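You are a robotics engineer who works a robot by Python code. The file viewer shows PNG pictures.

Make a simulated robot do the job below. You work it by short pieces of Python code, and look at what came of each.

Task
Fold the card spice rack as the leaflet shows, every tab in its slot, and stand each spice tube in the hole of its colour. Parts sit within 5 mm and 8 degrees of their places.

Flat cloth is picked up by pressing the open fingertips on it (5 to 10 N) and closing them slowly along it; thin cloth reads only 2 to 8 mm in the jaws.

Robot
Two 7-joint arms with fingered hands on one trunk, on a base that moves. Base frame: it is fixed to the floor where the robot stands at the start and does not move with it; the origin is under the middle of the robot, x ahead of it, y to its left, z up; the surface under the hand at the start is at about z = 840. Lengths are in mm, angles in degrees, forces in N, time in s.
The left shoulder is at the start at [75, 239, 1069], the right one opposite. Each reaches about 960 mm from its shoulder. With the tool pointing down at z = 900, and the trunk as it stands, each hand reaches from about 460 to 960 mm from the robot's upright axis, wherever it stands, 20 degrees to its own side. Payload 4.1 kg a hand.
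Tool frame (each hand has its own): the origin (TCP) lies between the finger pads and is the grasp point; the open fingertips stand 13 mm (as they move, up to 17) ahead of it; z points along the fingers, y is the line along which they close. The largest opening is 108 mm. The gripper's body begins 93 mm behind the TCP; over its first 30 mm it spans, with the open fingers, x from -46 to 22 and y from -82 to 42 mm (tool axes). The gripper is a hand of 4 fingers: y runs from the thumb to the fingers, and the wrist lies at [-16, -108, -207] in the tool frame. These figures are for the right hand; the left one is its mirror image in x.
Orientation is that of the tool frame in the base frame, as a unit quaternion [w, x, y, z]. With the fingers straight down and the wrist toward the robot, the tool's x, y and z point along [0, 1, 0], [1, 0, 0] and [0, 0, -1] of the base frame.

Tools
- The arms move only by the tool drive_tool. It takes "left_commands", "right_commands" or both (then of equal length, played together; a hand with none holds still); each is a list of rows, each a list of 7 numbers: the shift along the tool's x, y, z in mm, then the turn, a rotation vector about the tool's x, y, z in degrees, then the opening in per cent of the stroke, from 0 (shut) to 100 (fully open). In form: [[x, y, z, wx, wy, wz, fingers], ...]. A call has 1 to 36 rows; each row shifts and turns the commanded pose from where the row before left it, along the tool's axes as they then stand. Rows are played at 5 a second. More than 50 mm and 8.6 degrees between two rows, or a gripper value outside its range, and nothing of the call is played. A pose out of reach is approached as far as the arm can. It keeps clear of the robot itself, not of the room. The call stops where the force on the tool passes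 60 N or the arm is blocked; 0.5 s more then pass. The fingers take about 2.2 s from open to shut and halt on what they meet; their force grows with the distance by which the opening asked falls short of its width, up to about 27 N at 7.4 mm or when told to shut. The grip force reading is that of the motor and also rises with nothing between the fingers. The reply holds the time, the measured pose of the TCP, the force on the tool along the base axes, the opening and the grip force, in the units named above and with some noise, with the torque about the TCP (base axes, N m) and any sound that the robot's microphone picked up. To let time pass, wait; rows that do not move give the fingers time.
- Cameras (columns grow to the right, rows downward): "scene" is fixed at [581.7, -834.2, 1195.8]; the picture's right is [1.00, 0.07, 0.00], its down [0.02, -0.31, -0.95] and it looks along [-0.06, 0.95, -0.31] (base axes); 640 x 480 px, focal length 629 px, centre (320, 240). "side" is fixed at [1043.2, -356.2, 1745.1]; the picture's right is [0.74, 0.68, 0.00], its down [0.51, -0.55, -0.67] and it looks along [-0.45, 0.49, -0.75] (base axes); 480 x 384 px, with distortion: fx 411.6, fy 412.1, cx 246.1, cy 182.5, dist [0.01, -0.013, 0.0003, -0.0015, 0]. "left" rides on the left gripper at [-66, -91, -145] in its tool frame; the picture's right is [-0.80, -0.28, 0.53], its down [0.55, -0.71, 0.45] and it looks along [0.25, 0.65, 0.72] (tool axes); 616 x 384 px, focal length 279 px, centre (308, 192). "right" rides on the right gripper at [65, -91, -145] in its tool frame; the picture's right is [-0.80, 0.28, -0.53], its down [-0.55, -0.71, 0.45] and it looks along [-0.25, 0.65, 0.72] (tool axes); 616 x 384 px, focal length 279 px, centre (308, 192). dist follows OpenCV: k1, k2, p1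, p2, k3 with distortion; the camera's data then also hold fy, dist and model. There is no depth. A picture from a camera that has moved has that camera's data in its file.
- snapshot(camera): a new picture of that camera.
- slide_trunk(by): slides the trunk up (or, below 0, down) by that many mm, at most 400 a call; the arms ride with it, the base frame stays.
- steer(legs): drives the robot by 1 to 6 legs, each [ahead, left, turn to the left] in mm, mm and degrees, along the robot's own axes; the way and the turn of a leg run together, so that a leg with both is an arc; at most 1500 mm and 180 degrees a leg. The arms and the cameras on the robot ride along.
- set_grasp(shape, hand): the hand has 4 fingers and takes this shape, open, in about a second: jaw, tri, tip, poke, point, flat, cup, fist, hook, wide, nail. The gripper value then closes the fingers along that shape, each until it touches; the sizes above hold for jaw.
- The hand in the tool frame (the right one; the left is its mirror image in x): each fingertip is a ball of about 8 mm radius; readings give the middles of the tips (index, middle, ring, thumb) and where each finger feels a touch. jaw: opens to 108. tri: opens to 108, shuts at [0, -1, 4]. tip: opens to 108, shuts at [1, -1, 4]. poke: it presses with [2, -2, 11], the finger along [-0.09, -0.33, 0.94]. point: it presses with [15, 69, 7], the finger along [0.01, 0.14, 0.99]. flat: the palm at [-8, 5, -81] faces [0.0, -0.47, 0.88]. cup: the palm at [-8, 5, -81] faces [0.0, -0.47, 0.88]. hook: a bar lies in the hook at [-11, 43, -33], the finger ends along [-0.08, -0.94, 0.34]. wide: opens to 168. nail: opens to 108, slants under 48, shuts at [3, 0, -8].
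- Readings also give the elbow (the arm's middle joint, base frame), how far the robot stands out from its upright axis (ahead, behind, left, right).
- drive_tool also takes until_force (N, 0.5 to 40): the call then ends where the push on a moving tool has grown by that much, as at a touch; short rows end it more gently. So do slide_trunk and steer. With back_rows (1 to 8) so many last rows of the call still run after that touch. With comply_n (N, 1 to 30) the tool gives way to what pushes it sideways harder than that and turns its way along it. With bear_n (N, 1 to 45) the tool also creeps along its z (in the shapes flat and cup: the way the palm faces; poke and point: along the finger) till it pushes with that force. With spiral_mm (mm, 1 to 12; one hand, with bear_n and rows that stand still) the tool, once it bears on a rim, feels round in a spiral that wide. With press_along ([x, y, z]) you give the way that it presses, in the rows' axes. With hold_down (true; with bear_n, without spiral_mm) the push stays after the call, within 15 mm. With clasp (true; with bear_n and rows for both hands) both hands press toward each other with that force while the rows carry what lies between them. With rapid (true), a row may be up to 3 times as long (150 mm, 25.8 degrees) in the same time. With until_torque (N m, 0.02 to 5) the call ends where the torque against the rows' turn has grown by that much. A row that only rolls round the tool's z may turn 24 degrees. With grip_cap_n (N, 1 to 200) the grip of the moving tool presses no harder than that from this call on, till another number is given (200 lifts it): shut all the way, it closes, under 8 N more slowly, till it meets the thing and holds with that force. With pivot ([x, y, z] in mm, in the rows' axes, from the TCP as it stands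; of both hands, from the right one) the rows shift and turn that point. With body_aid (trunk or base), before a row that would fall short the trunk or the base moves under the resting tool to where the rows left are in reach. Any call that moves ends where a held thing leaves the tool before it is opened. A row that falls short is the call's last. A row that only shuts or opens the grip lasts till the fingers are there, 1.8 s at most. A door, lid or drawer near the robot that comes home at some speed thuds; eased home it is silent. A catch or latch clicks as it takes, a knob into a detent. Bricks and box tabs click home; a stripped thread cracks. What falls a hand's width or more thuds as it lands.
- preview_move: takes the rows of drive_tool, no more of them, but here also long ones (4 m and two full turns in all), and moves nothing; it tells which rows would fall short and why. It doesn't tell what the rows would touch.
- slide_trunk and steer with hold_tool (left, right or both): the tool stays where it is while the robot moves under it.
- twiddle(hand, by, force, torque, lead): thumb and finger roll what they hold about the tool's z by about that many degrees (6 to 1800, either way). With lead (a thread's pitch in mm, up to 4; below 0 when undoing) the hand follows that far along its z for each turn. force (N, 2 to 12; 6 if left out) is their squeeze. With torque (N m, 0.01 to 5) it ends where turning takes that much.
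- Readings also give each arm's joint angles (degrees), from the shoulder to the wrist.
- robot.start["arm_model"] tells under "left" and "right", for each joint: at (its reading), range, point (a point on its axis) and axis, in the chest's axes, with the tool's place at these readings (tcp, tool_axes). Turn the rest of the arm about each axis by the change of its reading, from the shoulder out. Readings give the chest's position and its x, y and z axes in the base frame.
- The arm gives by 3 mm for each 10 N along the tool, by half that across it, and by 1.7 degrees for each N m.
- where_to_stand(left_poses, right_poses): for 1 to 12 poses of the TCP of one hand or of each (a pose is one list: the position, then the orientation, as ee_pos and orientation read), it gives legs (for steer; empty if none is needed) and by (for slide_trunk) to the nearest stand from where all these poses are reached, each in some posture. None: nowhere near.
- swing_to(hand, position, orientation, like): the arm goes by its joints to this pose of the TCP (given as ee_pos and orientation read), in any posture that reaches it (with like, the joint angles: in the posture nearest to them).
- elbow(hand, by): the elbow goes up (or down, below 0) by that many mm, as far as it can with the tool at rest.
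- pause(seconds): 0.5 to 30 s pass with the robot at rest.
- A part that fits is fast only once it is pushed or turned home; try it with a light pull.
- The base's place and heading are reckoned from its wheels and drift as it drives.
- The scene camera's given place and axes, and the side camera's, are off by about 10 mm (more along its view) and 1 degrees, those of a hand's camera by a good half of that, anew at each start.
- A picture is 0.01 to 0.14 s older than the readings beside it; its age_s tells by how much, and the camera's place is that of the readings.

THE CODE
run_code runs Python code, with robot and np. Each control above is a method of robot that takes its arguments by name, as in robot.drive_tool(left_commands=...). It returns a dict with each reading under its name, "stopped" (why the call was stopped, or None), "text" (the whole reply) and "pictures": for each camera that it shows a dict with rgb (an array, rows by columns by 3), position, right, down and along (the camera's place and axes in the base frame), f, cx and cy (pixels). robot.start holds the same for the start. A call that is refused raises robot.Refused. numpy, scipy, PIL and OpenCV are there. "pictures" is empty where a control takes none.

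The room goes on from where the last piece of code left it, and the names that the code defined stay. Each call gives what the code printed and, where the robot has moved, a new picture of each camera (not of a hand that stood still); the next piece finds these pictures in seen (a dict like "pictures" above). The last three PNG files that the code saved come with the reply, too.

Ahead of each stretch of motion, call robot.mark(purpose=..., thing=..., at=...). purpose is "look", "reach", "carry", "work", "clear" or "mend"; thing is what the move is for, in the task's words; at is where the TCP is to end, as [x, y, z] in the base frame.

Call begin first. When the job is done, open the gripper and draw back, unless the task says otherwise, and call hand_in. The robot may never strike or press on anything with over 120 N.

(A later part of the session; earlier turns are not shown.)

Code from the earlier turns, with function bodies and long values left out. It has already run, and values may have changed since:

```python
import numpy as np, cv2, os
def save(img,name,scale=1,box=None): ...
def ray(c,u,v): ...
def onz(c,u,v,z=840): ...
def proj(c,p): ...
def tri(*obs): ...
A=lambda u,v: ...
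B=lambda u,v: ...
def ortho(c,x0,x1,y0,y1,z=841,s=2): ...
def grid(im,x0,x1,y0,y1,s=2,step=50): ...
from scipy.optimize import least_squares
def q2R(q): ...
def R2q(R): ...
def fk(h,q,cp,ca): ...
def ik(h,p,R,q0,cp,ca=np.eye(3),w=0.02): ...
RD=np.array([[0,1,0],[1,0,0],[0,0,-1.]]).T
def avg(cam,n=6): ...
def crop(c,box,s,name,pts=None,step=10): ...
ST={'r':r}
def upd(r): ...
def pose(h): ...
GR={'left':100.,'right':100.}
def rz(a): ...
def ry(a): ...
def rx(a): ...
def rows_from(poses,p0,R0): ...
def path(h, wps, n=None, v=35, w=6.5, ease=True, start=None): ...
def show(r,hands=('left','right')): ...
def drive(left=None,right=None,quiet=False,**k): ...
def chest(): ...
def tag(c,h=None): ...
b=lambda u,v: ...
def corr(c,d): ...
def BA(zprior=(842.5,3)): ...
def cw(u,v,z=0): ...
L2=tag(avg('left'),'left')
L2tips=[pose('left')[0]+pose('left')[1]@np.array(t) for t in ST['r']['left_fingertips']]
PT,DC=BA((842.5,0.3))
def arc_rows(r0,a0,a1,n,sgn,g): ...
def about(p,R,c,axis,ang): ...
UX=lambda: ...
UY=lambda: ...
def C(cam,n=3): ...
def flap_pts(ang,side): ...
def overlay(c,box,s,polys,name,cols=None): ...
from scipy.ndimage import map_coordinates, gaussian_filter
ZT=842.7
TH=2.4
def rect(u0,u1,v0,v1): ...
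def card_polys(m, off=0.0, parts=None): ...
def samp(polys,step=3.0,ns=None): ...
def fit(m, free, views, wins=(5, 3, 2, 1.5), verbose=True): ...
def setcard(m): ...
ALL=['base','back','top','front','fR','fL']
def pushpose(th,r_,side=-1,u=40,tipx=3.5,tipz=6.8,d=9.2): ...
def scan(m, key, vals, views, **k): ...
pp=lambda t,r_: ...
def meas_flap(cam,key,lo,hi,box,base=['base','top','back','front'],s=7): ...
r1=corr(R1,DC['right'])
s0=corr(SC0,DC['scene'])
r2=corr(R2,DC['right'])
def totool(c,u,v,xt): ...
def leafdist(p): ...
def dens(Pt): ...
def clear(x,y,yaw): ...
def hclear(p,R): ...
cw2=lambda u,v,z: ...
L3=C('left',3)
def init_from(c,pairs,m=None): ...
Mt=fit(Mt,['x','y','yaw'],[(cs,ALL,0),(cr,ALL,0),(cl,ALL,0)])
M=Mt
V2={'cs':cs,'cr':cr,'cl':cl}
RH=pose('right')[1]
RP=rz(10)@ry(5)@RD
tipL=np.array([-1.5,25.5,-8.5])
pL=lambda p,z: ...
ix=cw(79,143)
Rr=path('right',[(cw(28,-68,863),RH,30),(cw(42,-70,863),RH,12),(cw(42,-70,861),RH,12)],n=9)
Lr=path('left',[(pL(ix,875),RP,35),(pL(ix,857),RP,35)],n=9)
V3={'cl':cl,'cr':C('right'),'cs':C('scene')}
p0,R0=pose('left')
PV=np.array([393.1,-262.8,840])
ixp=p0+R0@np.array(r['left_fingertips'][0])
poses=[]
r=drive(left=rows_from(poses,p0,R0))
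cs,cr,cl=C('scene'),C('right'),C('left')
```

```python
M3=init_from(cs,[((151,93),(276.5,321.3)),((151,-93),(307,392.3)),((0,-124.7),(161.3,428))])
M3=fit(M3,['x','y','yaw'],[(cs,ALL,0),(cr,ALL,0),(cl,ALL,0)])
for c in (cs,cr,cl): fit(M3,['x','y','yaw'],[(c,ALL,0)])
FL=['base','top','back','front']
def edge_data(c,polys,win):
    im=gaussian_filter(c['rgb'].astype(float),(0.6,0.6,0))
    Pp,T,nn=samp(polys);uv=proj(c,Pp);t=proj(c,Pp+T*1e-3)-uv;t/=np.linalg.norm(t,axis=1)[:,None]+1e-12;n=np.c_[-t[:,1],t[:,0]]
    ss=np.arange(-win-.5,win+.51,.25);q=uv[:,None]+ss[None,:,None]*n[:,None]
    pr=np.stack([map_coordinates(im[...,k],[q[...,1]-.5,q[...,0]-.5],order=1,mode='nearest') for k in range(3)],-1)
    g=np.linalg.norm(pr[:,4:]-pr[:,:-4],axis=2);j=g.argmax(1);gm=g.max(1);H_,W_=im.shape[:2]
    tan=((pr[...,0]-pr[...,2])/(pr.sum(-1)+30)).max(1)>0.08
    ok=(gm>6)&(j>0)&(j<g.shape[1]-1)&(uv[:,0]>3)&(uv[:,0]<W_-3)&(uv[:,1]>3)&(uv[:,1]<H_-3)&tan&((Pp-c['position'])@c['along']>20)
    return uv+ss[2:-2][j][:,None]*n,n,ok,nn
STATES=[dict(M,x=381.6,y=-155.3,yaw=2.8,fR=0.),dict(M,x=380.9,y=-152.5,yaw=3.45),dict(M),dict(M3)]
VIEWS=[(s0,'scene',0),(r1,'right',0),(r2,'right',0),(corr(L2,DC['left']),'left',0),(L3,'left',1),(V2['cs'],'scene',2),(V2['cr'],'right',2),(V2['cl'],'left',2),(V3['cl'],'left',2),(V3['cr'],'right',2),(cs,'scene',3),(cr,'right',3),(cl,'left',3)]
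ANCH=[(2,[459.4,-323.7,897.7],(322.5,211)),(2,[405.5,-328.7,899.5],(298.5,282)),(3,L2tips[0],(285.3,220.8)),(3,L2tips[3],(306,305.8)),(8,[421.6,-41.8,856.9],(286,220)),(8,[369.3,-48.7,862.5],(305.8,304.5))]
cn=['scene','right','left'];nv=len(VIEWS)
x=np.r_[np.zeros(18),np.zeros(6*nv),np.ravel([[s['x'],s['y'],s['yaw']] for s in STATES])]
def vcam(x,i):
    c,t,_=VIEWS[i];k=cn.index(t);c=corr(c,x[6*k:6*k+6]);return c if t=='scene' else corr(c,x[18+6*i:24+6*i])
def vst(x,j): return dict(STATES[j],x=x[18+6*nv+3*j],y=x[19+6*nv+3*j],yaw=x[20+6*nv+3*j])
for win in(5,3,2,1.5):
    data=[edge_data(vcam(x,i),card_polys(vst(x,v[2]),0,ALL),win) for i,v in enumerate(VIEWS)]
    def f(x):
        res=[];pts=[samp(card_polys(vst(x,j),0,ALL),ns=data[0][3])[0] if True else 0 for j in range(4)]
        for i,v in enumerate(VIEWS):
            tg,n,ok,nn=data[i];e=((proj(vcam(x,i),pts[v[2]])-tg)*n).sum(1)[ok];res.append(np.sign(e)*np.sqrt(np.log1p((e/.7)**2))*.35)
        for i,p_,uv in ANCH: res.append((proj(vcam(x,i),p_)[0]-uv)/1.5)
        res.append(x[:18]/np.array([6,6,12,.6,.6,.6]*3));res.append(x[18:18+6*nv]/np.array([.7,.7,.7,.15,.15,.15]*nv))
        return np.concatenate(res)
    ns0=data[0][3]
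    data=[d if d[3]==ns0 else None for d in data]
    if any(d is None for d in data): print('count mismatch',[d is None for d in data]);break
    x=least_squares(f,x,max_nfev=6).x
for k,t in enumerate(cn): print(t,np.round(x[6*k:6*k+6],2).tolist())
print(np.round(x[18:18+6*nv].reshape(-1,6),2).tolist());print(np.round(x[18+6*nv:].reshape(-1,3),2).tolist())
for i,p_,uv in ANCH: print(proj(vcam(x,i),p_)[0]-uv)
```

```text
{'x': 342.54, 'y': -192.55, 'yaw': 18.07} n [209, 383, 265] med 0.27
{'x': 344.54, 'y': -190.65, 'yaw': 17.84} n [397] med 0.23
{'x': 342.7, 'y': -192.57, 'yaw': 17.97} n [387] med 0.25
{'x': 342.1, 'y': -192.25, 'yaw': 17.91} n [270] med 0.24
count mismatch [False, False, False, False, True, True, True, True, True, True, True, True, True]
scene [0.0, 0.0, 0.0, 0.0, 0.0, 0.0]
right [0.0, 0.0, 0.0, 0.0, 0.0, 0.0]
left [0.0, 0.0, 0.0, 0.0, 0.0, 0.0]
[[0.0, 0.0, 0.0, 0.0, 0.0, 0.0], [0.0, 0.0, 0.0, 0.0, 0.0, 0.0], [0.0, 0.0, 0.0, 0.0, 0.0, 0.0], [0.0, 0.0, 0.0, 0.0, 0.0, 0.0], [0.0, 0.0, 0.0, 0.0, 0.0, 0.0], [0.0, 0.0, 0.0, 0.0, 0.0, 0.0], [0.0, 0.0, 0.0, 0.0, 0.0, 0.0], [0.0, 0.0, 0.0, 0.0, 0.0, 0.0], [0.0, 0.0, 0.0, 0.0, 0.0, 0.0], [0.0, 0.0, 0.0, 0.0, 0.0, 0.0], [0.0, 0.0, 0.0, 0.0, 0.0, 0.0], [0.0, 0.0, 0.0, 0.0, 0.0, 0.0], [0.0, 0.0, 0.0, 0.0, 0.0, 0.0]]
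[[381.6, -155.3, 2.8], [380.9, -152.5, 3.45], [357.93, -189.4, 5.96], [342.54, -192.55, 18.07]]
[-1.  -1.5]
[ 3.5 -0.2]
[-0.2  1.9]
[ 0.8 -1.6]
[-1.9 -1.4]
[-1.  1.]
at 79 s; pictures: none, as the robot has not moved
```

```python
def samp(polys,step=3.0,ns=None):
    a=np.concatenate([pl[:-1] for pl in polys]);b=np.concatenate([pl[1:] for pl in polys])
    n=np.array(ns) if ns is not None else np.maximum(1,(np.linalg.norm(b-a,axis=1)/step+1e-4).astype(int))
    idx=np.repeat(np.arange(len(n)),n);t=(np.arange(n.sum())-np.repeat(np.cumsum(n)-n,n)+.5)/n[idx]
    return a[idx]+(b-a)[idx]*t[:,None],(b-a)[idx],list(n)
import time;t0=time.time()
for win in(5,2.5,1.5):
    data=[edge_data(vcam(x,i),card_polys(vst(x,v[2]),0,ALL),win) for i,v in enumerate(VIEWS)]
    for it in range(4):
        def raw(x):
            pts=[samp(card_polys(vst(x,j),0,ALL),ns=data[0][3])[0] for j in range(4)]
            e=np.concatenate([((proj(vcam(x,i),pts[v[2]])-data[i][0])*data[i][1]).sum(1)[data[i][2]] for i,v in enumerate(VIEWS)])
            pr=np.concatenate([(proj(vcam(x,i),p_)[0]-uv)/1.5 for i,p_,uv in ANCH]+[x[:18]/np.array([6,6,12,.6,.6,.6]*3),x[18:18+6*nv]/np.array([.7,.7,.7,.15,.15,.15]*nv)])
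            return np.r_[e,pr],len(e)
        r0,ne=raw(x)
        if it==0:
            J=np.array([(raw(x+np.eye(len(x))[k]*1e-3)[0]-r0)/1e-3 for k in range(len(x))]).T
        w=np.ones(len(r0));w[:ne]=0.6/np.sqrt(1+(r0[:ne]/max(.5,win/4))**2)
        x=x-np.linalg.lstsq(J*w[:,None],r0*w,rcond=None)[0]
print(time.time()-t0)
for k,t in enumerate(cn): print(t,np.round(x[6*k:6*k+6],2).tolist())
print(np.round(x[18:18+6*nv].reshape(-1,6),2).tolist());print(np.round(x[18+6*nv:].reshape(-1,3),2).tolist())
for i,p_,uv in ANCH: print(proj(vcam(x,i),p_)[0]-uv)
```

```text
3.4264113903045654
scene [2.78, -0.68, 0.43, -0.05, -0.31, -0.06]
right [1.52, -1.08, -1.02, -0.01, -0.21, -0.24]
left [0.16, -2.06, -0.64, -0.31, -0.22, -0.2]
[[-0.0, -0.0, -0.0, -0.0, -0.0, 0.0], [-0.06, 0.34, -0.24, -0.14, -0.03, -0.03], [-0.31, 0.07, 0.47, -0.08, -0.09, -0.05], [0.73, 0.64, -0.4, -0.04, 0.18, -0.01], [-0.18, -0.15, -0.25, 0.05, -0.07, 0.0], [0.0, -0.0, -0.0, 0.0, -0.0, 0.0], [-0.39, -0.01, -0.29, 0.03, 0.01, 0.03], [-0.38, -0.8, 0.5, 0.05, -0.1, -0.0], [-0.02, 0.07, -0.63, -0.0, -0.01, -0.04], [0.51, -0.54, -0.48, 0.21, 0.08, 0.02], [0.0, -0.0, 0.0, 0.0, 0.0, 0.0], [0.27, 0.12, 0.53, -0.01, 0.03, 0.01], [-0.15, 0.22, 0.76, -0.08, -0.02, 0.04]]
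[[380.67, -155.79, 3.08], [380.43, -152.75, 3.66], [357.61, -188.49, 6.04], [343.64, -191.72, 18.23]]
[-1.4 -0.5]
[2.5 0.8]
[-1.5  2.3]
[-1.2 -1.5]
[-0.8  0.1]
[-0.6  2.3]
at 79 s; pictures: none, as the robot has not moved
```

```python
DC2={t:x[6*k:6*k+6].copy() for k,t in enumerate(cn)};DC2['side']=np.zeros(6)
def C(cam,n=3):
    c=avg(cam,n); return corr(corr(c,DC[cam]),DC2[cam])
M=vst(x,3);setcard(M);RC=rz(M['yaw'])@RD
print(hclear(cw(40,182.5,841),RC),hclear(cw(40,196,843),RC))
robot.mark(purpose="reach",thing="tab of the left end flap",at=cw(40,182.5,841).tolist())
p0,R0=pose('left')
Lr=path('left',[(p0+[3,1,10],R0,35),(cw(40,178,856),RC,34),(cw(40,182.5,849),RC,34)],n=8)
r=drive(left=Lr)
cl=C('left');cr=C('right')
Mt=fit(M,['x','y','yaw'],[(cl,ALL,0)]);fit(M,['x','y','yaw'],[(cr,ALL,0)])
def tipsc(h,m=None):
    m=m or M;p,R=pose(h);return np.array([rz(-m['yaw'])@(p+R@np.array(t)-[m['x'],m['y'],0]) for t in ST['r'][h+'_fingertips']])
print(tipsc('left',Mt))
overlay(cl,(240,170,420,350),6,card_polys(Mt,0,ALL),'b.png',[(255,0,0)]);
```

```text
11 7
t 81.0 stopped None
left [326.   -7.  848.8] z [-0.01, 0.0, -1.0] F [0.2, -0.3, 0.0] w 38.0 g 0.2 elbow [123.1, 291.8, 970.2] q [41.2, 44.3, -62.2, 133.9, 20.5, -108.1, 96.1]
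   tips [[351.0, -0.6, 856.9], [318.7, 1.8, 900.1], [312.3, 17.0, 908.9], [299.9, -14.7, 858.3]]
  > right_still pressing with: 10
  > right_touch: [[3.7, 15.6, 13.4], -, -, [3.1, -20.2, 15.0]]
  > left joints allow a turn about the tool's z of: [280.0, -10.0]
{'x': 344.04, 'y': -190.47, 'yaw': 18.22} n [255] med 0.25
{'x': 343.04, 'y': -191.48, 'yaw': 18.26} n [409] med 0.24
[[ 66.  178.2 856.9]
 [ 36.  190.6 900.1]
 [ 34.7 207.  908.9]
 [ 13.  180.8 858.3]]
at 81 s; pictures: scene, left, side, b.png
```

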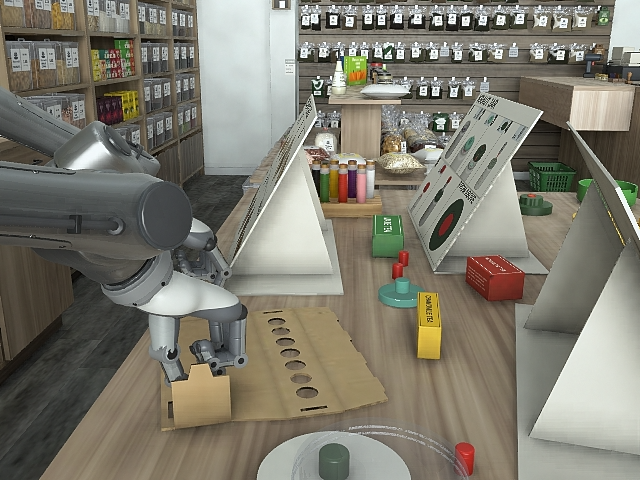

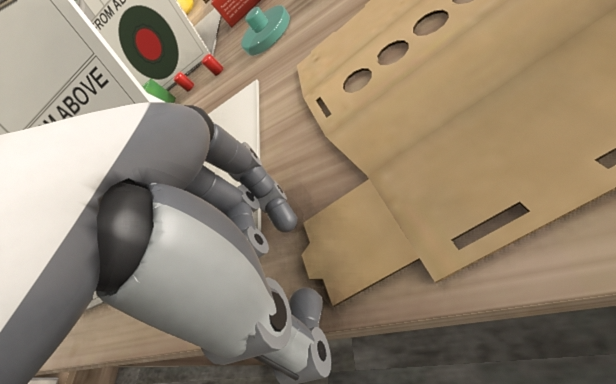

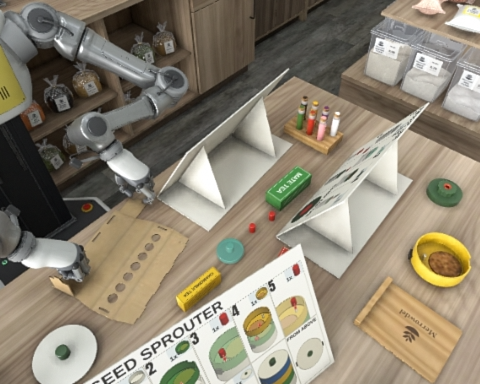

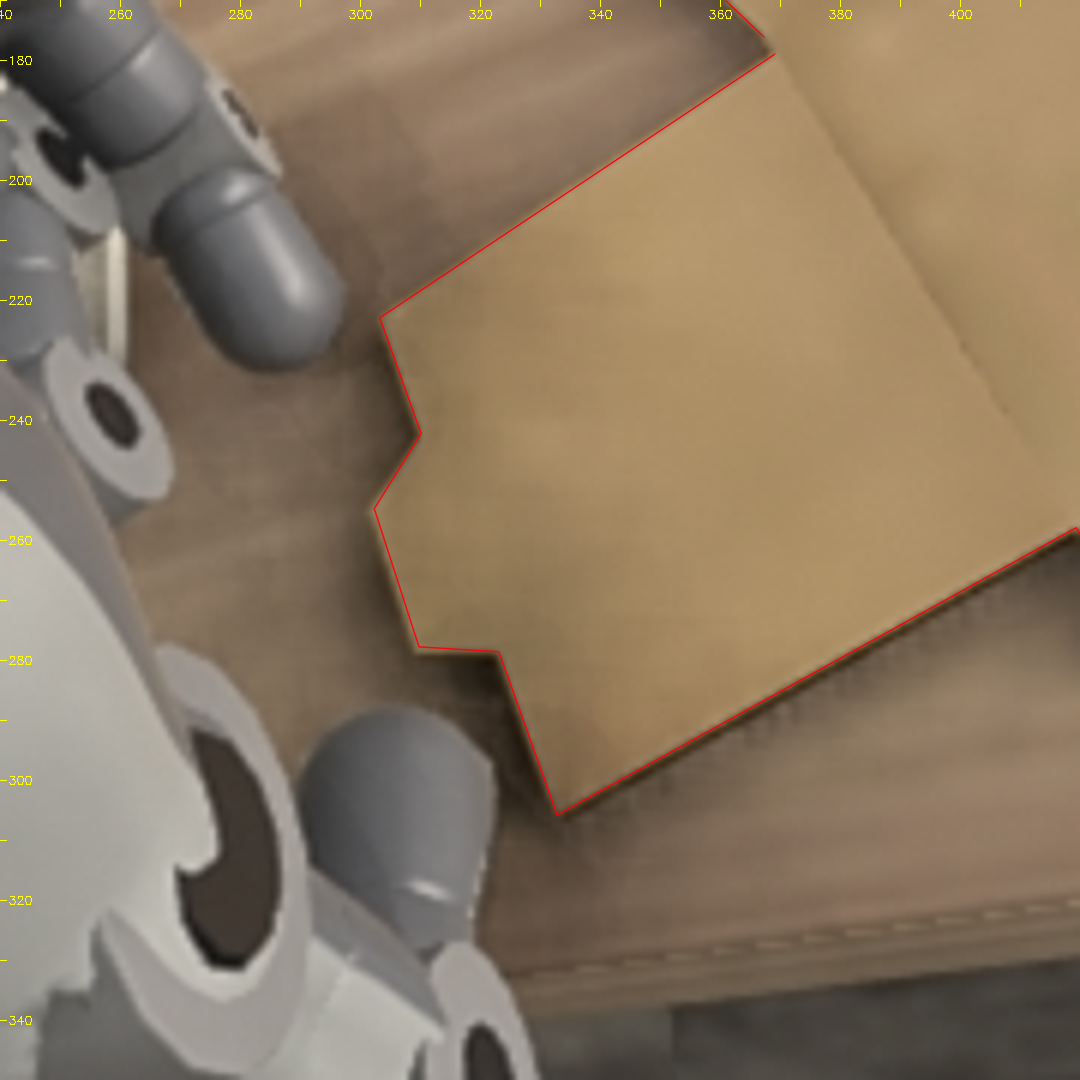

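```python
M=dict(M,x=343.7,y=-191.0,yaw=18.23);setcard(M)
r=drive(left=[[1.2,0.3,2.5,0,0,-1.5,30],[1.1,0.2,2,0,0,-1.5,30]]+[[0,0,1.2,0,0,0,30]]*7,until_force=2,quiet=True);print(r['left_ee_pos'],r['stopped']);print(tipsc('left'))
robot.mark(purpose="work",thing="fold up the left end flap",at=cw(40,184,841).tolist())
r=drive(left=[[0,0,0,0,0,0,30]]*1+[[0,0,0,0,0,0,0]]*7,bear_n=2.5,grip_cap_n=6)
cl=C('left');Mt=fit(M,['x','y','yaw'],[(cl,ALL,0)]);print(tipsc('left',Mt))
overlay(cl,(240,170,420,350),6,card_polys(Mt,0,ALL),'b.png',[(255,0,0)]);
```

```text
[325.7, -4.8, 842.8] stopped in row 7 (left hand): the force on the tool changed by as much as was asked; the commanded pose now lies on the row's line, as far along as the tool got
[[ 65.7 182.1 849.3]
 [ 36.3 193.  894. ]
 [ 34.2 209.3 902.9]
 [ 15.7 181.7 851.8]]
t 86.0 stopped None
left [325.8  -4.5 842.5] z [-0.0, 0.0, -1.0] F [-1.7, 3.7, 2.7] w 10.9 g 5.7 elbow [120.1, 286.7, 967.9] q [40.4, 43.4, -62.2, 132.8, 19.5, -109.3, 97.8]
   tips [[337.6, -1.9, 849.5], [320.7, 3.4, 904.7], [311.7, 18.5, 913.2], [310.8, -11.2, 851.4]]
  > left_mean force: [-0.87, 1.97, 1.96]
  > left_touch: [[-6.1, 9.1, 0.4], -, -, [-5.9, -12.1, -0.9]]
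  > right_mean force: [-0.13, -1.93, 10.07]
  > right_still pressing with: 10
  > right_touch: [[3.0, 17.2, 12.2], -, -, [4.6, -19.4, 12.8]]
  > left joints allow a turn about the tool's z of: [290.0, -50.0]
{'x': 344.09, 'y': -190.63, 'yaw': 17.86} n [231] med 0.25
[[ 51.7 181.7 849.5]
 [ 37.2 191.8 904.7]
 [ 33.3 209.  913.2]
 [ 23.4 181.  851.4]]
at 86 s; pictures: scene, left, side, b.png
```

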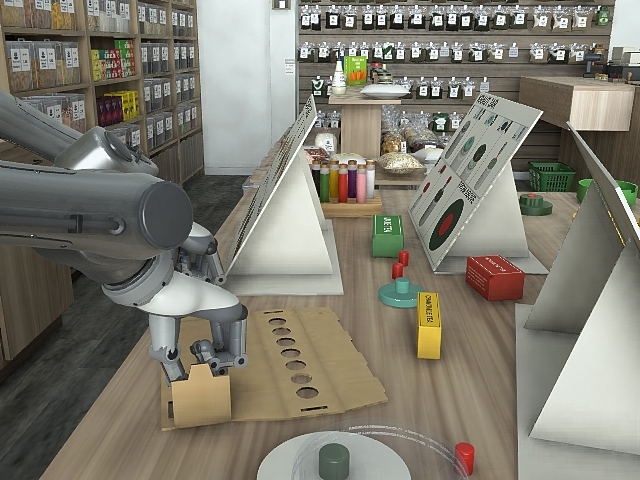

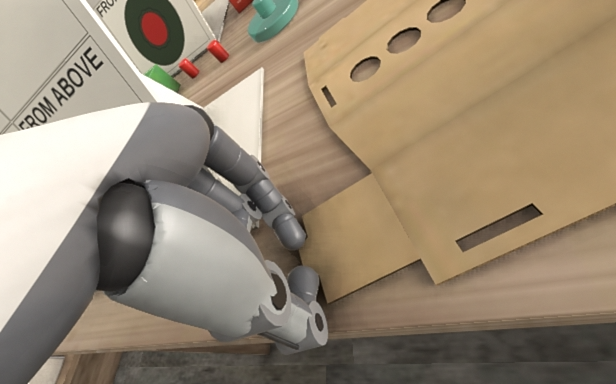

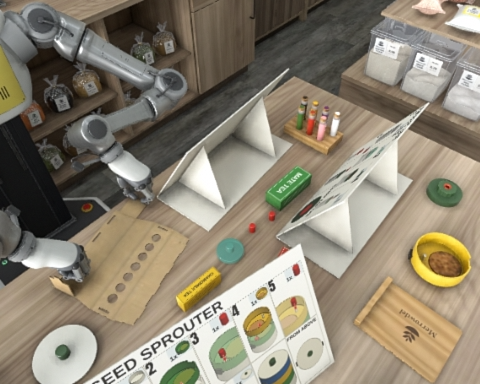

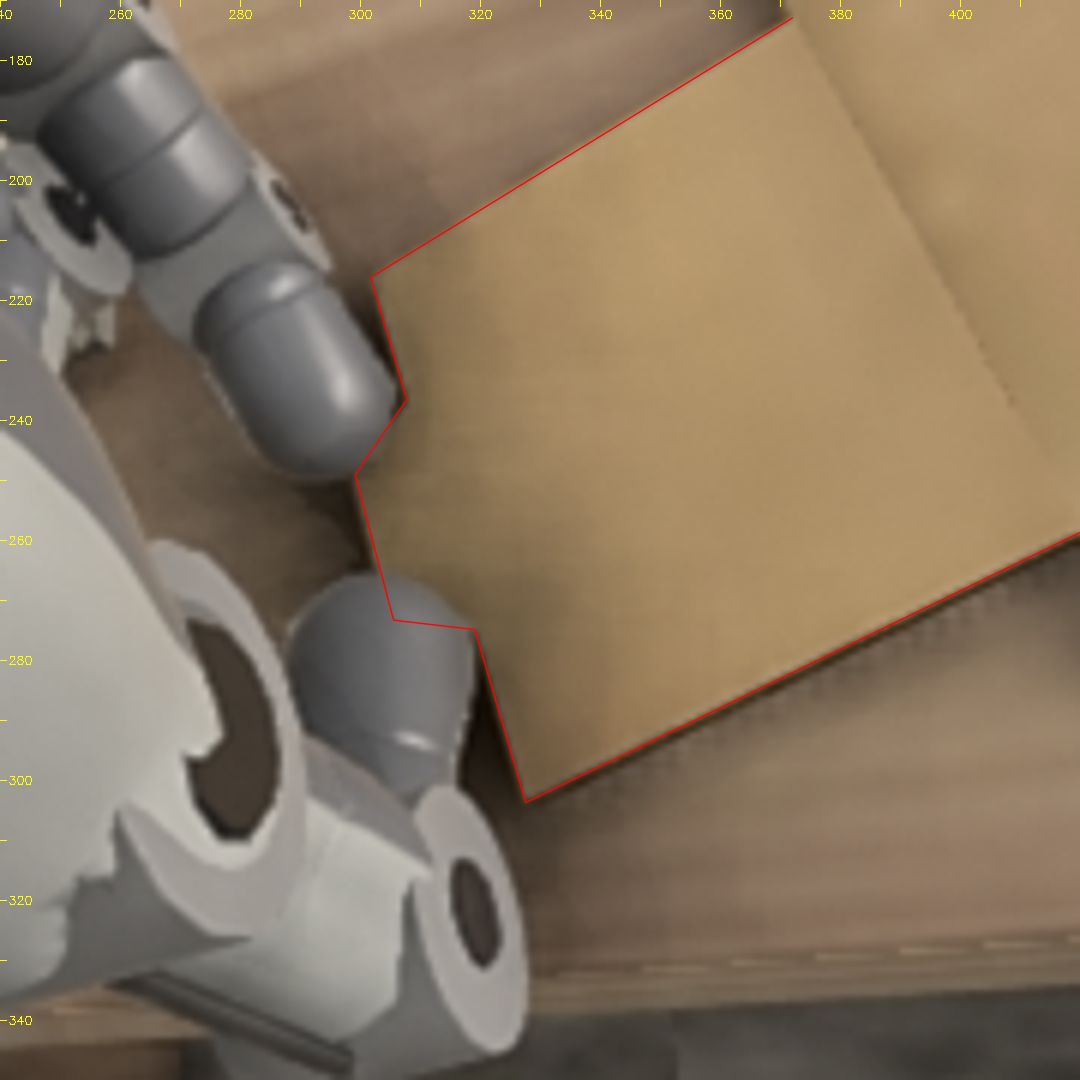

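```python
p0,R0=pose('left')
poses=[(*about(p0,R0,cw(40,124.7,842),UX(),a),0) for a in np.linspace(0,54,13)[1:]]
Lr=rows_from(poses,p0,R0)
pv=robot.preview_move(left_commands=Lr)['text'];print(pv)
if 'every row' in pv:
    robot.mark(purpose="work",thing="fold up the left end flap",at=poses[-1][0].tolist())
    r=drive(left=Lr+[[0]*7]*3)
    cl=C('left');cr=C('right');Mt=fit(M,['x','y','yaw'],[(cr,FL,0)])
    overlay(cl,(240,120,460,350),5,[card_polys(dict(Mt,fL=a),0,['fL'])[0] for a in(0,20,40,50)],'b.png');
```

```text
every row is in reach
left fingertips at the last pose, as now bent (base frame): [[348.0, -30.0, 890.0], [347.0, -72.0, 931.0], [342.0, -68.0, 950.0], [321.0, -40.0, 890.0]]
t 89.5 stopped None
left [333.2 -27.5 888. ] z [-0.26, 0.77, -0.59] F [-1.9, 4.1, 3.5] w 10.8 g 6.4 elbow [269.1, 66.5, 1220.6] q [95.8, 22.4, -111.1, 111.6, 77.2, -115.7, 111.0]
   tips [[347.5, -30.1, 891.4], [345.3, -70.9, 932.0], [341.8, -68.4, 950.8], [321.7, -39.9, 891.9]]
  > left_mean force: [-1.72, 4.83, 4.03]
  > left_touch: [[-5.8, 10.2, 0.9], -, -, [-6.2, -11.2, 0.0]]
  > right_mean force: [2.47, -1.84, 10.67]
  > right_still pressing with: 10
  > right_touch: [[3.8, 16.5, 12.8], -, -, [4.4, -18.5, 12.7]]
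  > left joints allow a turn about the tool's z of: [190.0, 0.0]
{'x': 343.95, 'y': -193.27, 'yaw': 17.75} n [357] med 0.24
at 90 s; pictures: scene, left, side, b.png
```

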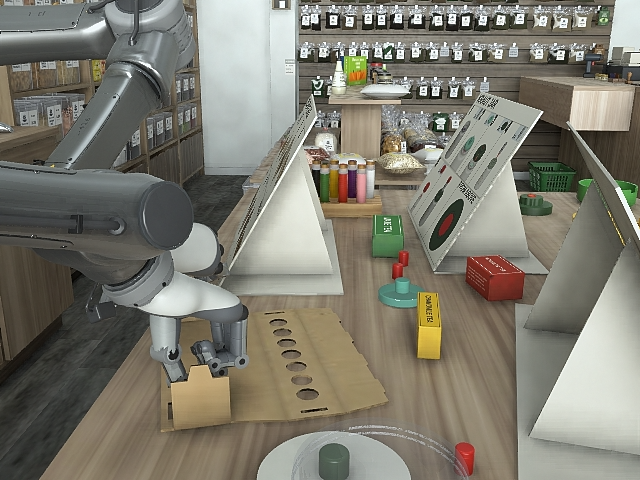

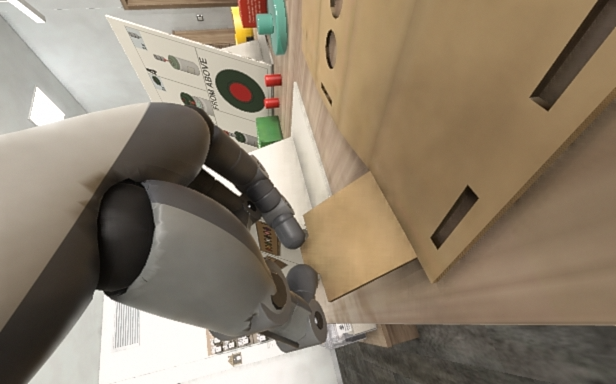

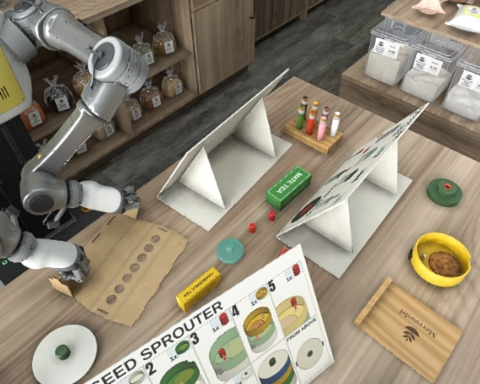

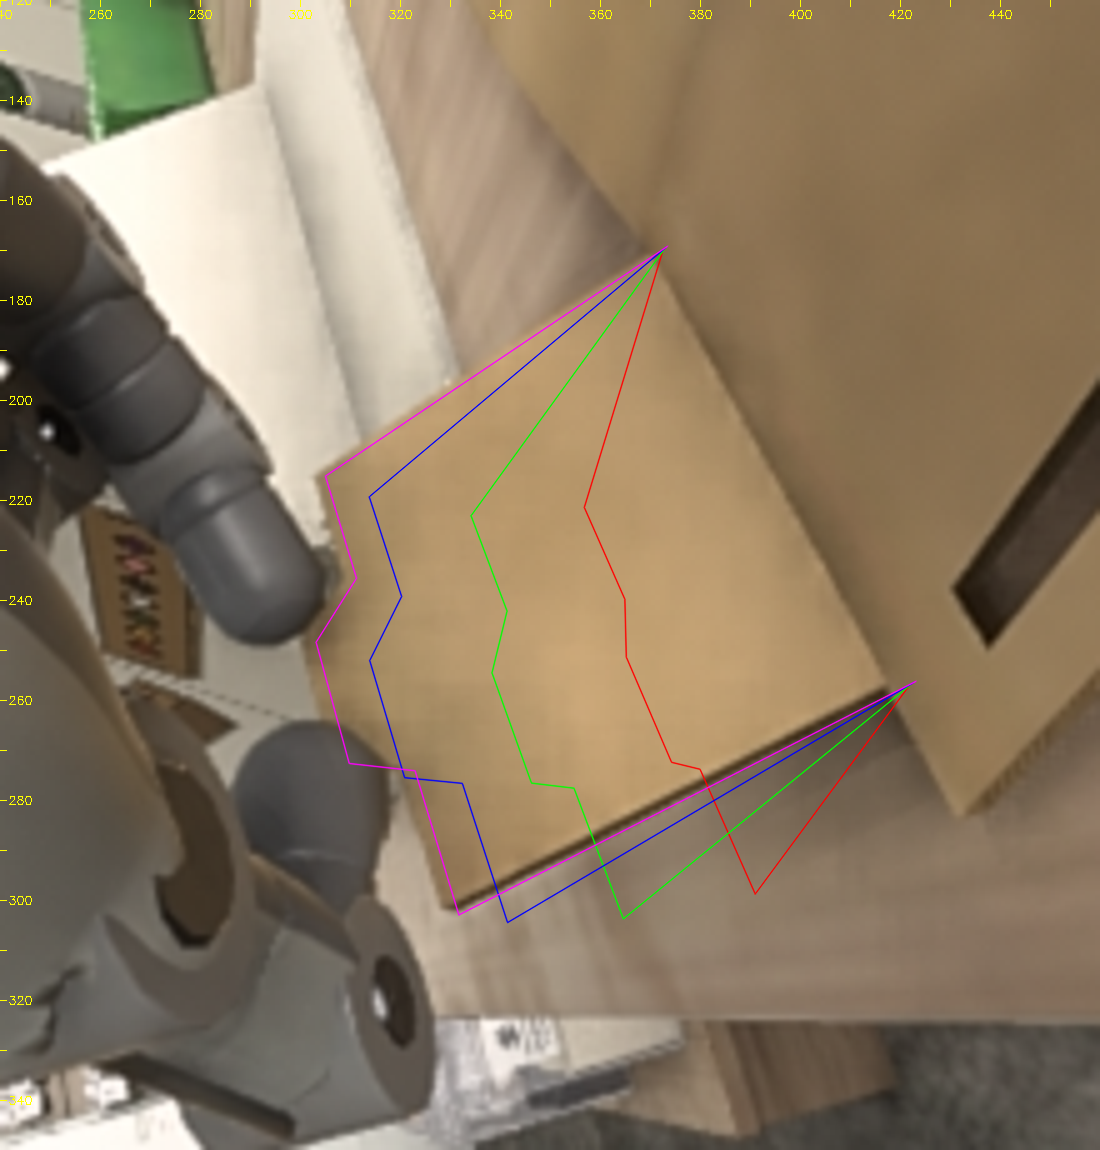

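```python
r=drive(left=[[0,0,0,0,0,0,34]]*4)
cl=C('left');cr=C('right');Mt=fit(M,['x','y','yaw'],[(cr,FL,0),(cl,FL,0)])
Mt['fL']=scan(Mt,'fL',np.arange(15,45,.5),[(cl,['fL'],0)])
overlay(cl,(240,120,460,350),5,card_polys(Mt,0,['fL']),'b.png');
M=Mt;setcard(M);RC=rz(M['yaw'])@RD
def ballL(th,r_,d,roll=0,tip=(-2.5,0,-8)):
    a=np.radians(th);R=rz(M['yaw'])@rx(roll)@RD
    return cw(40,124.7+r_*np.cos(a)+d*np.sin(a),841.5+r_*np.sin(a)-d*np.cos(a))-R@np.array(tip),R
t0_=M['fL']
for r_,d,ro in((62,-20,35),(63,-5,20),(63,8,10),(61,14,8),(54,14,8)):
    p_,R_=ballL(t0_,r_,d,ro);print(p_,hclear(p_,R_))
```

```text
t 92.3 stopped None
left [333.5 -28.3 887.8] z [-0.26, 0.77, -0.58] F [0.6, -0.2, -0.5] w 36.5 g 0.1 elbow [270.5, 64.9, 1218.4] q [95.7, 22.4, -111.1, 111.6, 77.1, -115.7, 111.0]
   tips [[360.2, -25.8, 893.4], [340.2, -63.6, 924.1], [335.1, -62.7, 944.5], [311.6, -43.6, 893.3]]
  > left_mean force: [0.0, -0.06, 0.01]
  > right_mean force: [1.57, -0.66, 10.55]
  > right_still pressing with: 10
  > right_touch: [[2.7, 16.7, 12.9], -, -, [3.6, -17.8, 13.1]]
  > left joints allow a turn about the tool's z of: [190.0, -50.0]
{'x': 343.61, 'y': -193.35, 'yaw': 17.86} n [361, 30] med 0.21
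scan fL [(28.0, np.float64(4.59)), (27.5, np.float64(4.5)), (28.5, np.float64(4.39)), (27.0, np.float64(4.17))]
[327.5 -12.9 883.1] 44
[325.5  -6.8 868.8] 30
[324.1  -2.2 856.6] 19
[323.8  -1.5 850.2] 16
[325.7  -7.3 846.9] 17
at 92 s; pictures: scene, left, side, b.png
```

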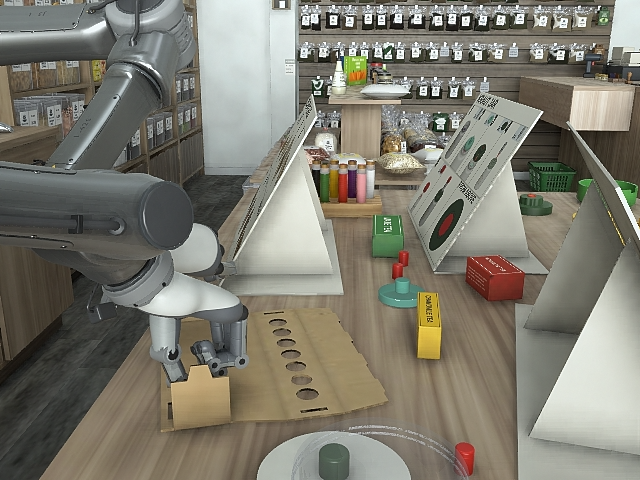

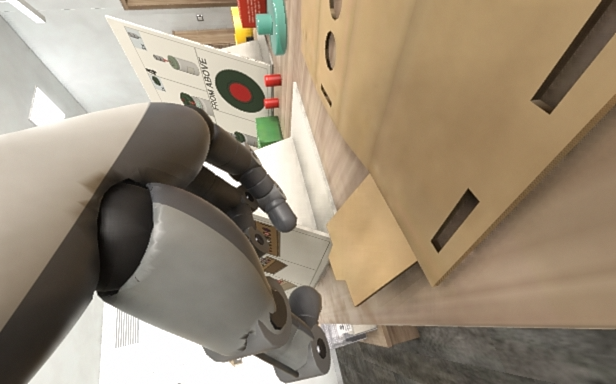

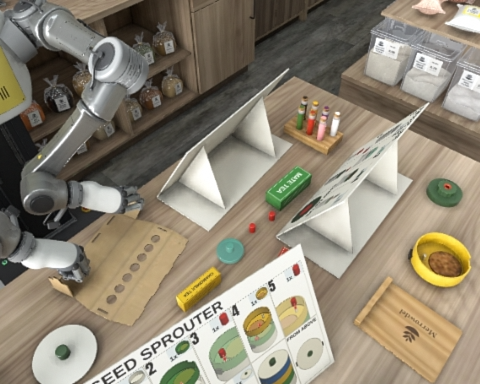

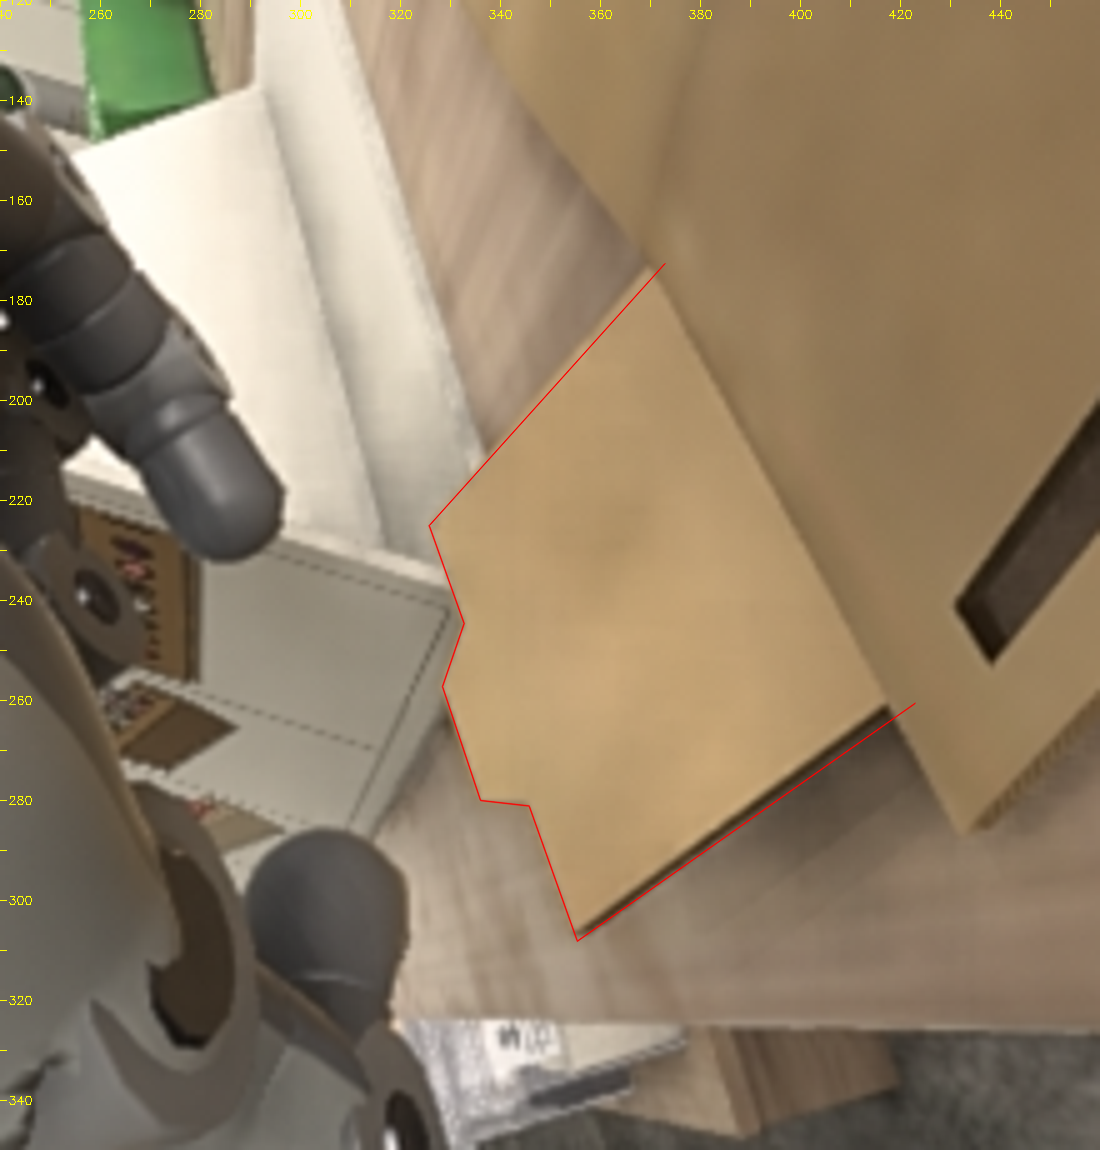

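```python
robot.mark(purpose="reach",thing="under the left end flap",at=ballL(28,56,14,6)[0].tolist())
w1=[(*ballL(28,r_,d,ro),g) for r_,d,ro,g in((62,-18,35,32),(63,-4,20,30),(64,8,10,24),(62,14.5,6,12))]
Lr=path('left',w1,v=10,w=6,ease=False)
p_,R_=w1[-1][:2]
w2=[(*ballL(t,r_,d,ro),4) for t,r_,d,ro in((28,55,14,4),(36,53,10.5,2),(50,51,9.7,0),(65,49,9.7,0),(80,46,9.7,0),(100,44,9.7,0),(115,44,9.7,0),(125,44,9.7,0))]
GR['left']=12;Lr2=path('left',w2,v=8,start=(p_,R_));GR['left']=34
print(len(Lr),len(Lr2))
pv=robot.preview_move(left_commands=(Lr+Lr2)[:36])['text'];print(pv)
if 'every row' in pv:
    r=drive(left=Lr)
    robot.mark(purpose="work",thing="fold up the left end flap",at=w2[-1][0].tolist())
    r=drive(left=path('left',w2,v=8))
    Mt=meas_flap('left','fL',110,140,(250,150,420,350),base=['base','top'],s=6)
```

```text
9 15
every row is in reach
left fingertips at the last pose, as now bent (base frame): [[374.0, -69.0, 882.0], [341.0, -69.0, 924.0], [333.0, -52.0, 934.0], [323.0, -83.0, 884.0]]
t 94.6 stopped None
left [323.    0.4 851. ] z [-0.04, 0.09, -0.99] F [-0.3, -0.5, 0.6] w 15.6 g 4.3 elbow [221.3, 255.1, 1235.6] q [90.9, 51.7, -117.3, 136.3, 38.4, -82.7, 133.2]
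   tips [[339.0, 2.7, 857.7], [318.3, 4.1, 902.3], [310.1, 18.7, 913.2], [307.6, -6.4, 859.9]]
  > right_still pressing with: 10
  > right_touch: [-, -, -, [2.9, -20.3, 14.1]]
  > left joints allow a turn about the tool's z of: [360.0, -50.0]
t 98.3 stopped None
left [349.8 -76.2 873.8] z [0.0, 0.0, -1.0] F [-1.9, 1.2, 0.4] w 6.2 g 0.1 elbow [242.5, 208.7, 1241.1] q [93.3, 44.3, -111.1, 131.5, 44.0, -82.3, 136.7]
   tips [[361.8, -75.4, 880.9], [343.0, -68.0, 924.3], [334.0, -53.3, 933.8], [339.7, -81.6, 882.9]]
  > left_touch: [[-5.0, 8.3, 1.7], -, -, -]
  > right_still pressing with: 10
  > right_touch: [[4.0, 14.9, 13.3], -, -, [4.2, -17.8, 13.1]]
  > left joints allow a turn about the tool's z of: [360.0, -50.0]
{'x': 344.88, 'y': -192.0, 'yaw': 17.69} n [241] med 0.25
fL 123.75 0.83
at 98 s; pictures: scene, left, side, c.png
```

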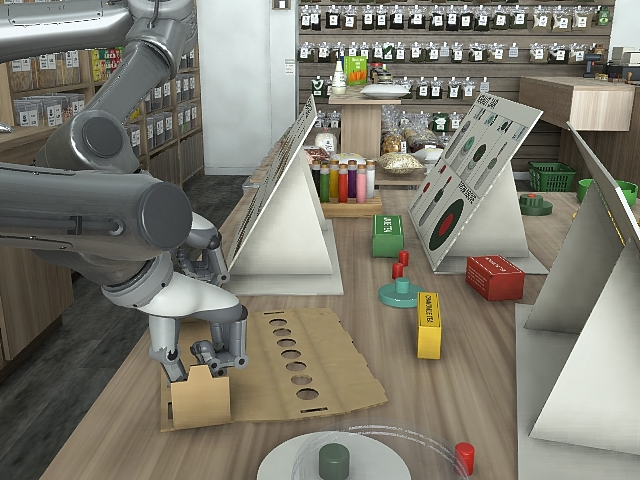

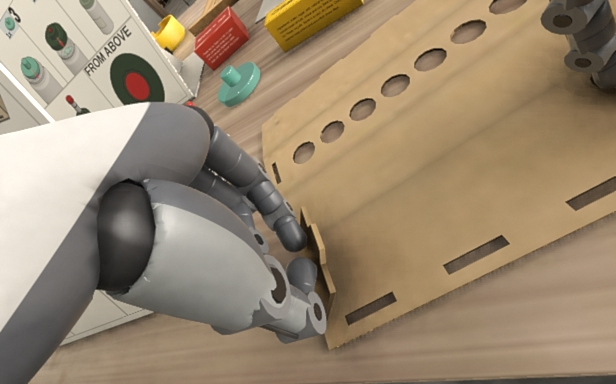

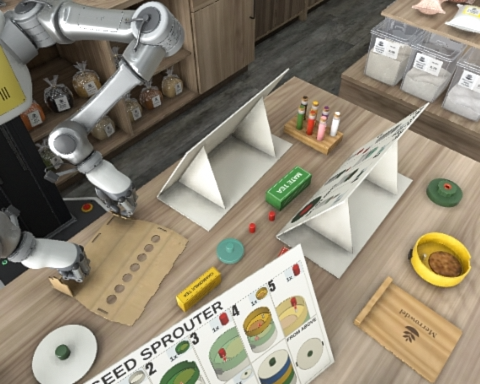

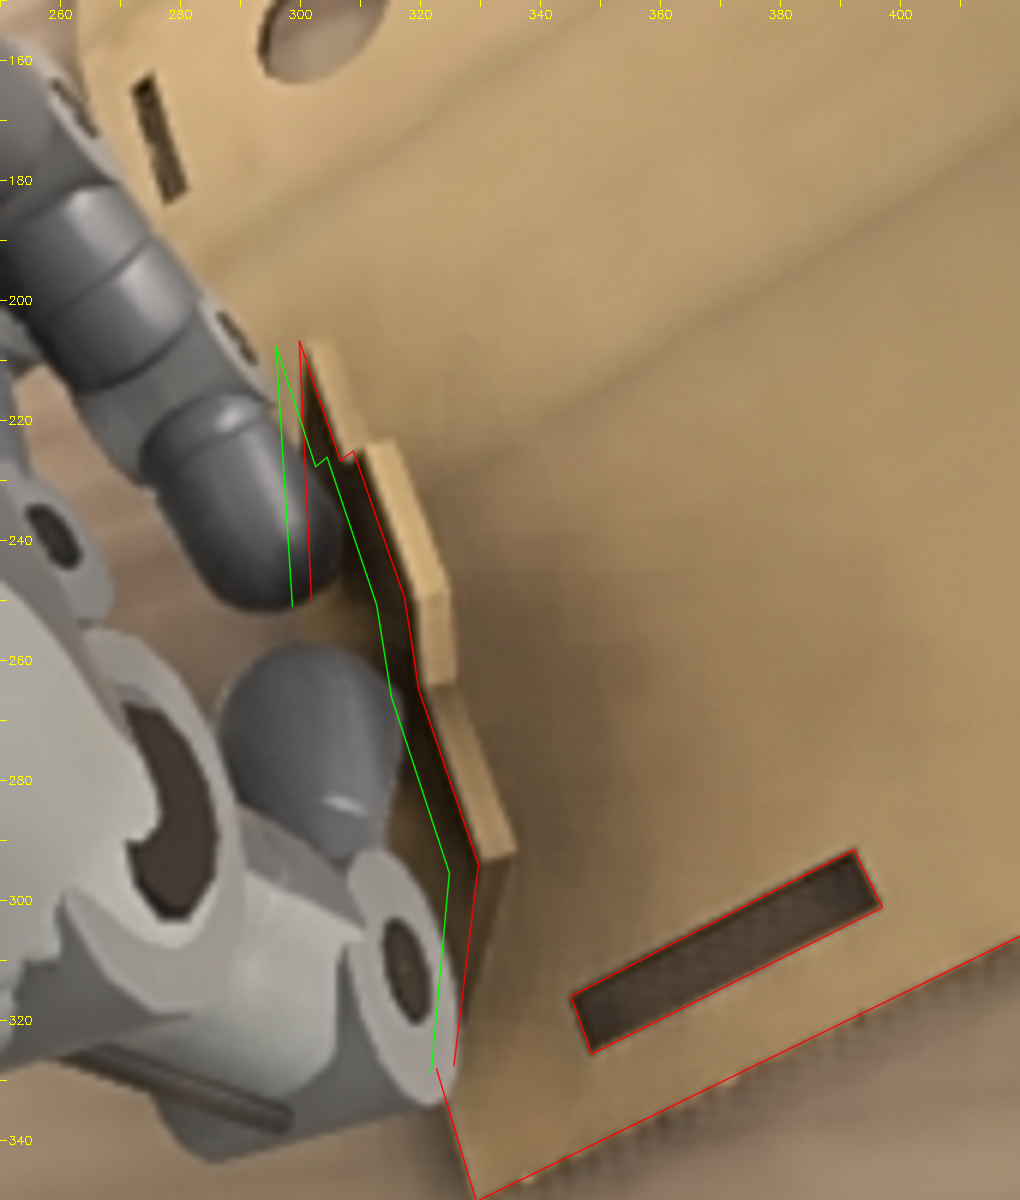

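```python
def meas_flap(cam,key,lo,hi,box,base=['base','top'],s=7,c=None,name='c.png',m0=None):
    c=c or C(cam,3)
    m=fit(m0 or M,['x','y','yaw'],[(c,base,0)])
    vals=np.arange(lo,hi,.25);sc_=[]
    im=np.log(gaussian_filter(c['rgb'].astype(float),(0.5,0.5,0))+15)
    for a in vals:
        S_=[]
        for off in(-.5,.5,TH-.5,TH+.5):
            pl=card_polys(dict(m,**{key:a}),off,[key])[0][1:7];uv=proj(c,samp([pl],1.0)[0]);S_.append(np.stack([map_coordinates(im[...,k],[uv[:,1]-.5,uv[:,0]-.5],order=1,mode='nearest') for k in range(3)],-1))
        sc_.append(np.sqrt(np.linalg.norm(S_[0]-S_[1],axis=1)*np.linalg.norm(S_[2]-S_[3],axis=1)).mean())
    m[key]=float(vals[np.argmax(sc_)]);print(key,m[key],round(max(sc_),2))
    overlay(c,box,s,card_polys(m,0,[key,'base'])+card_polys(m,TH,[key]),name,[(255,0,0)]*6+[(0,255,0)])
    return m
Mt=meas_flap('left','fL',110,140,(250,150,420,350),s=6,name='a.png')
r=drive(left=[[0]*6+[4]]*10,quiet=True)
robot.mark(purpose="clear",thing="left end flap",at=cw(40,148,890).tolist())
r=drive(left=path('left',[(cw(40,125,881),RC,4),(cw(40,149,889),RC,4)],v=9)+[[0]*6+[4]])
Mt=meas_flap('left','fL',70,105,(260,150,430,350),s=6)
```

```text
{'x': 344.87, 'y': -192.0, 'yaw': 17.69} n [240] med 0.24
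fL 124.0 0.64
t 103.1 stopped None
left [337.  -39.2 889. ] z [0.0, 0.0, -1.0] F [-1.0, 0.4, -0.3] w 4.0 g 0.1 elbow [223.3, 244.5, 1252.7] q [93.7, 51.0, -112.5, 136.7, 41.4, -81.7, 135.1]
   tips [[347.1, -38.9, 896.1], [330.1, -30.9, 939.5], [321.3, -16.1, 949.0], [326.8, -44.5, 898.0]]
  > right_still pressing with: 10
  > right_touch: [-, -, -, [3.3, -20.3, 12.4]]
  > left joints allow a turn about the tool's z of: [360.0, -50.0]
{'x': 344.21, 'y': -192.67, 'yaw': 17.65} n [221] med 0.24
fL 94.75 0.33
at 103 s; pictures: scene, left, side, a.png, c.png
```

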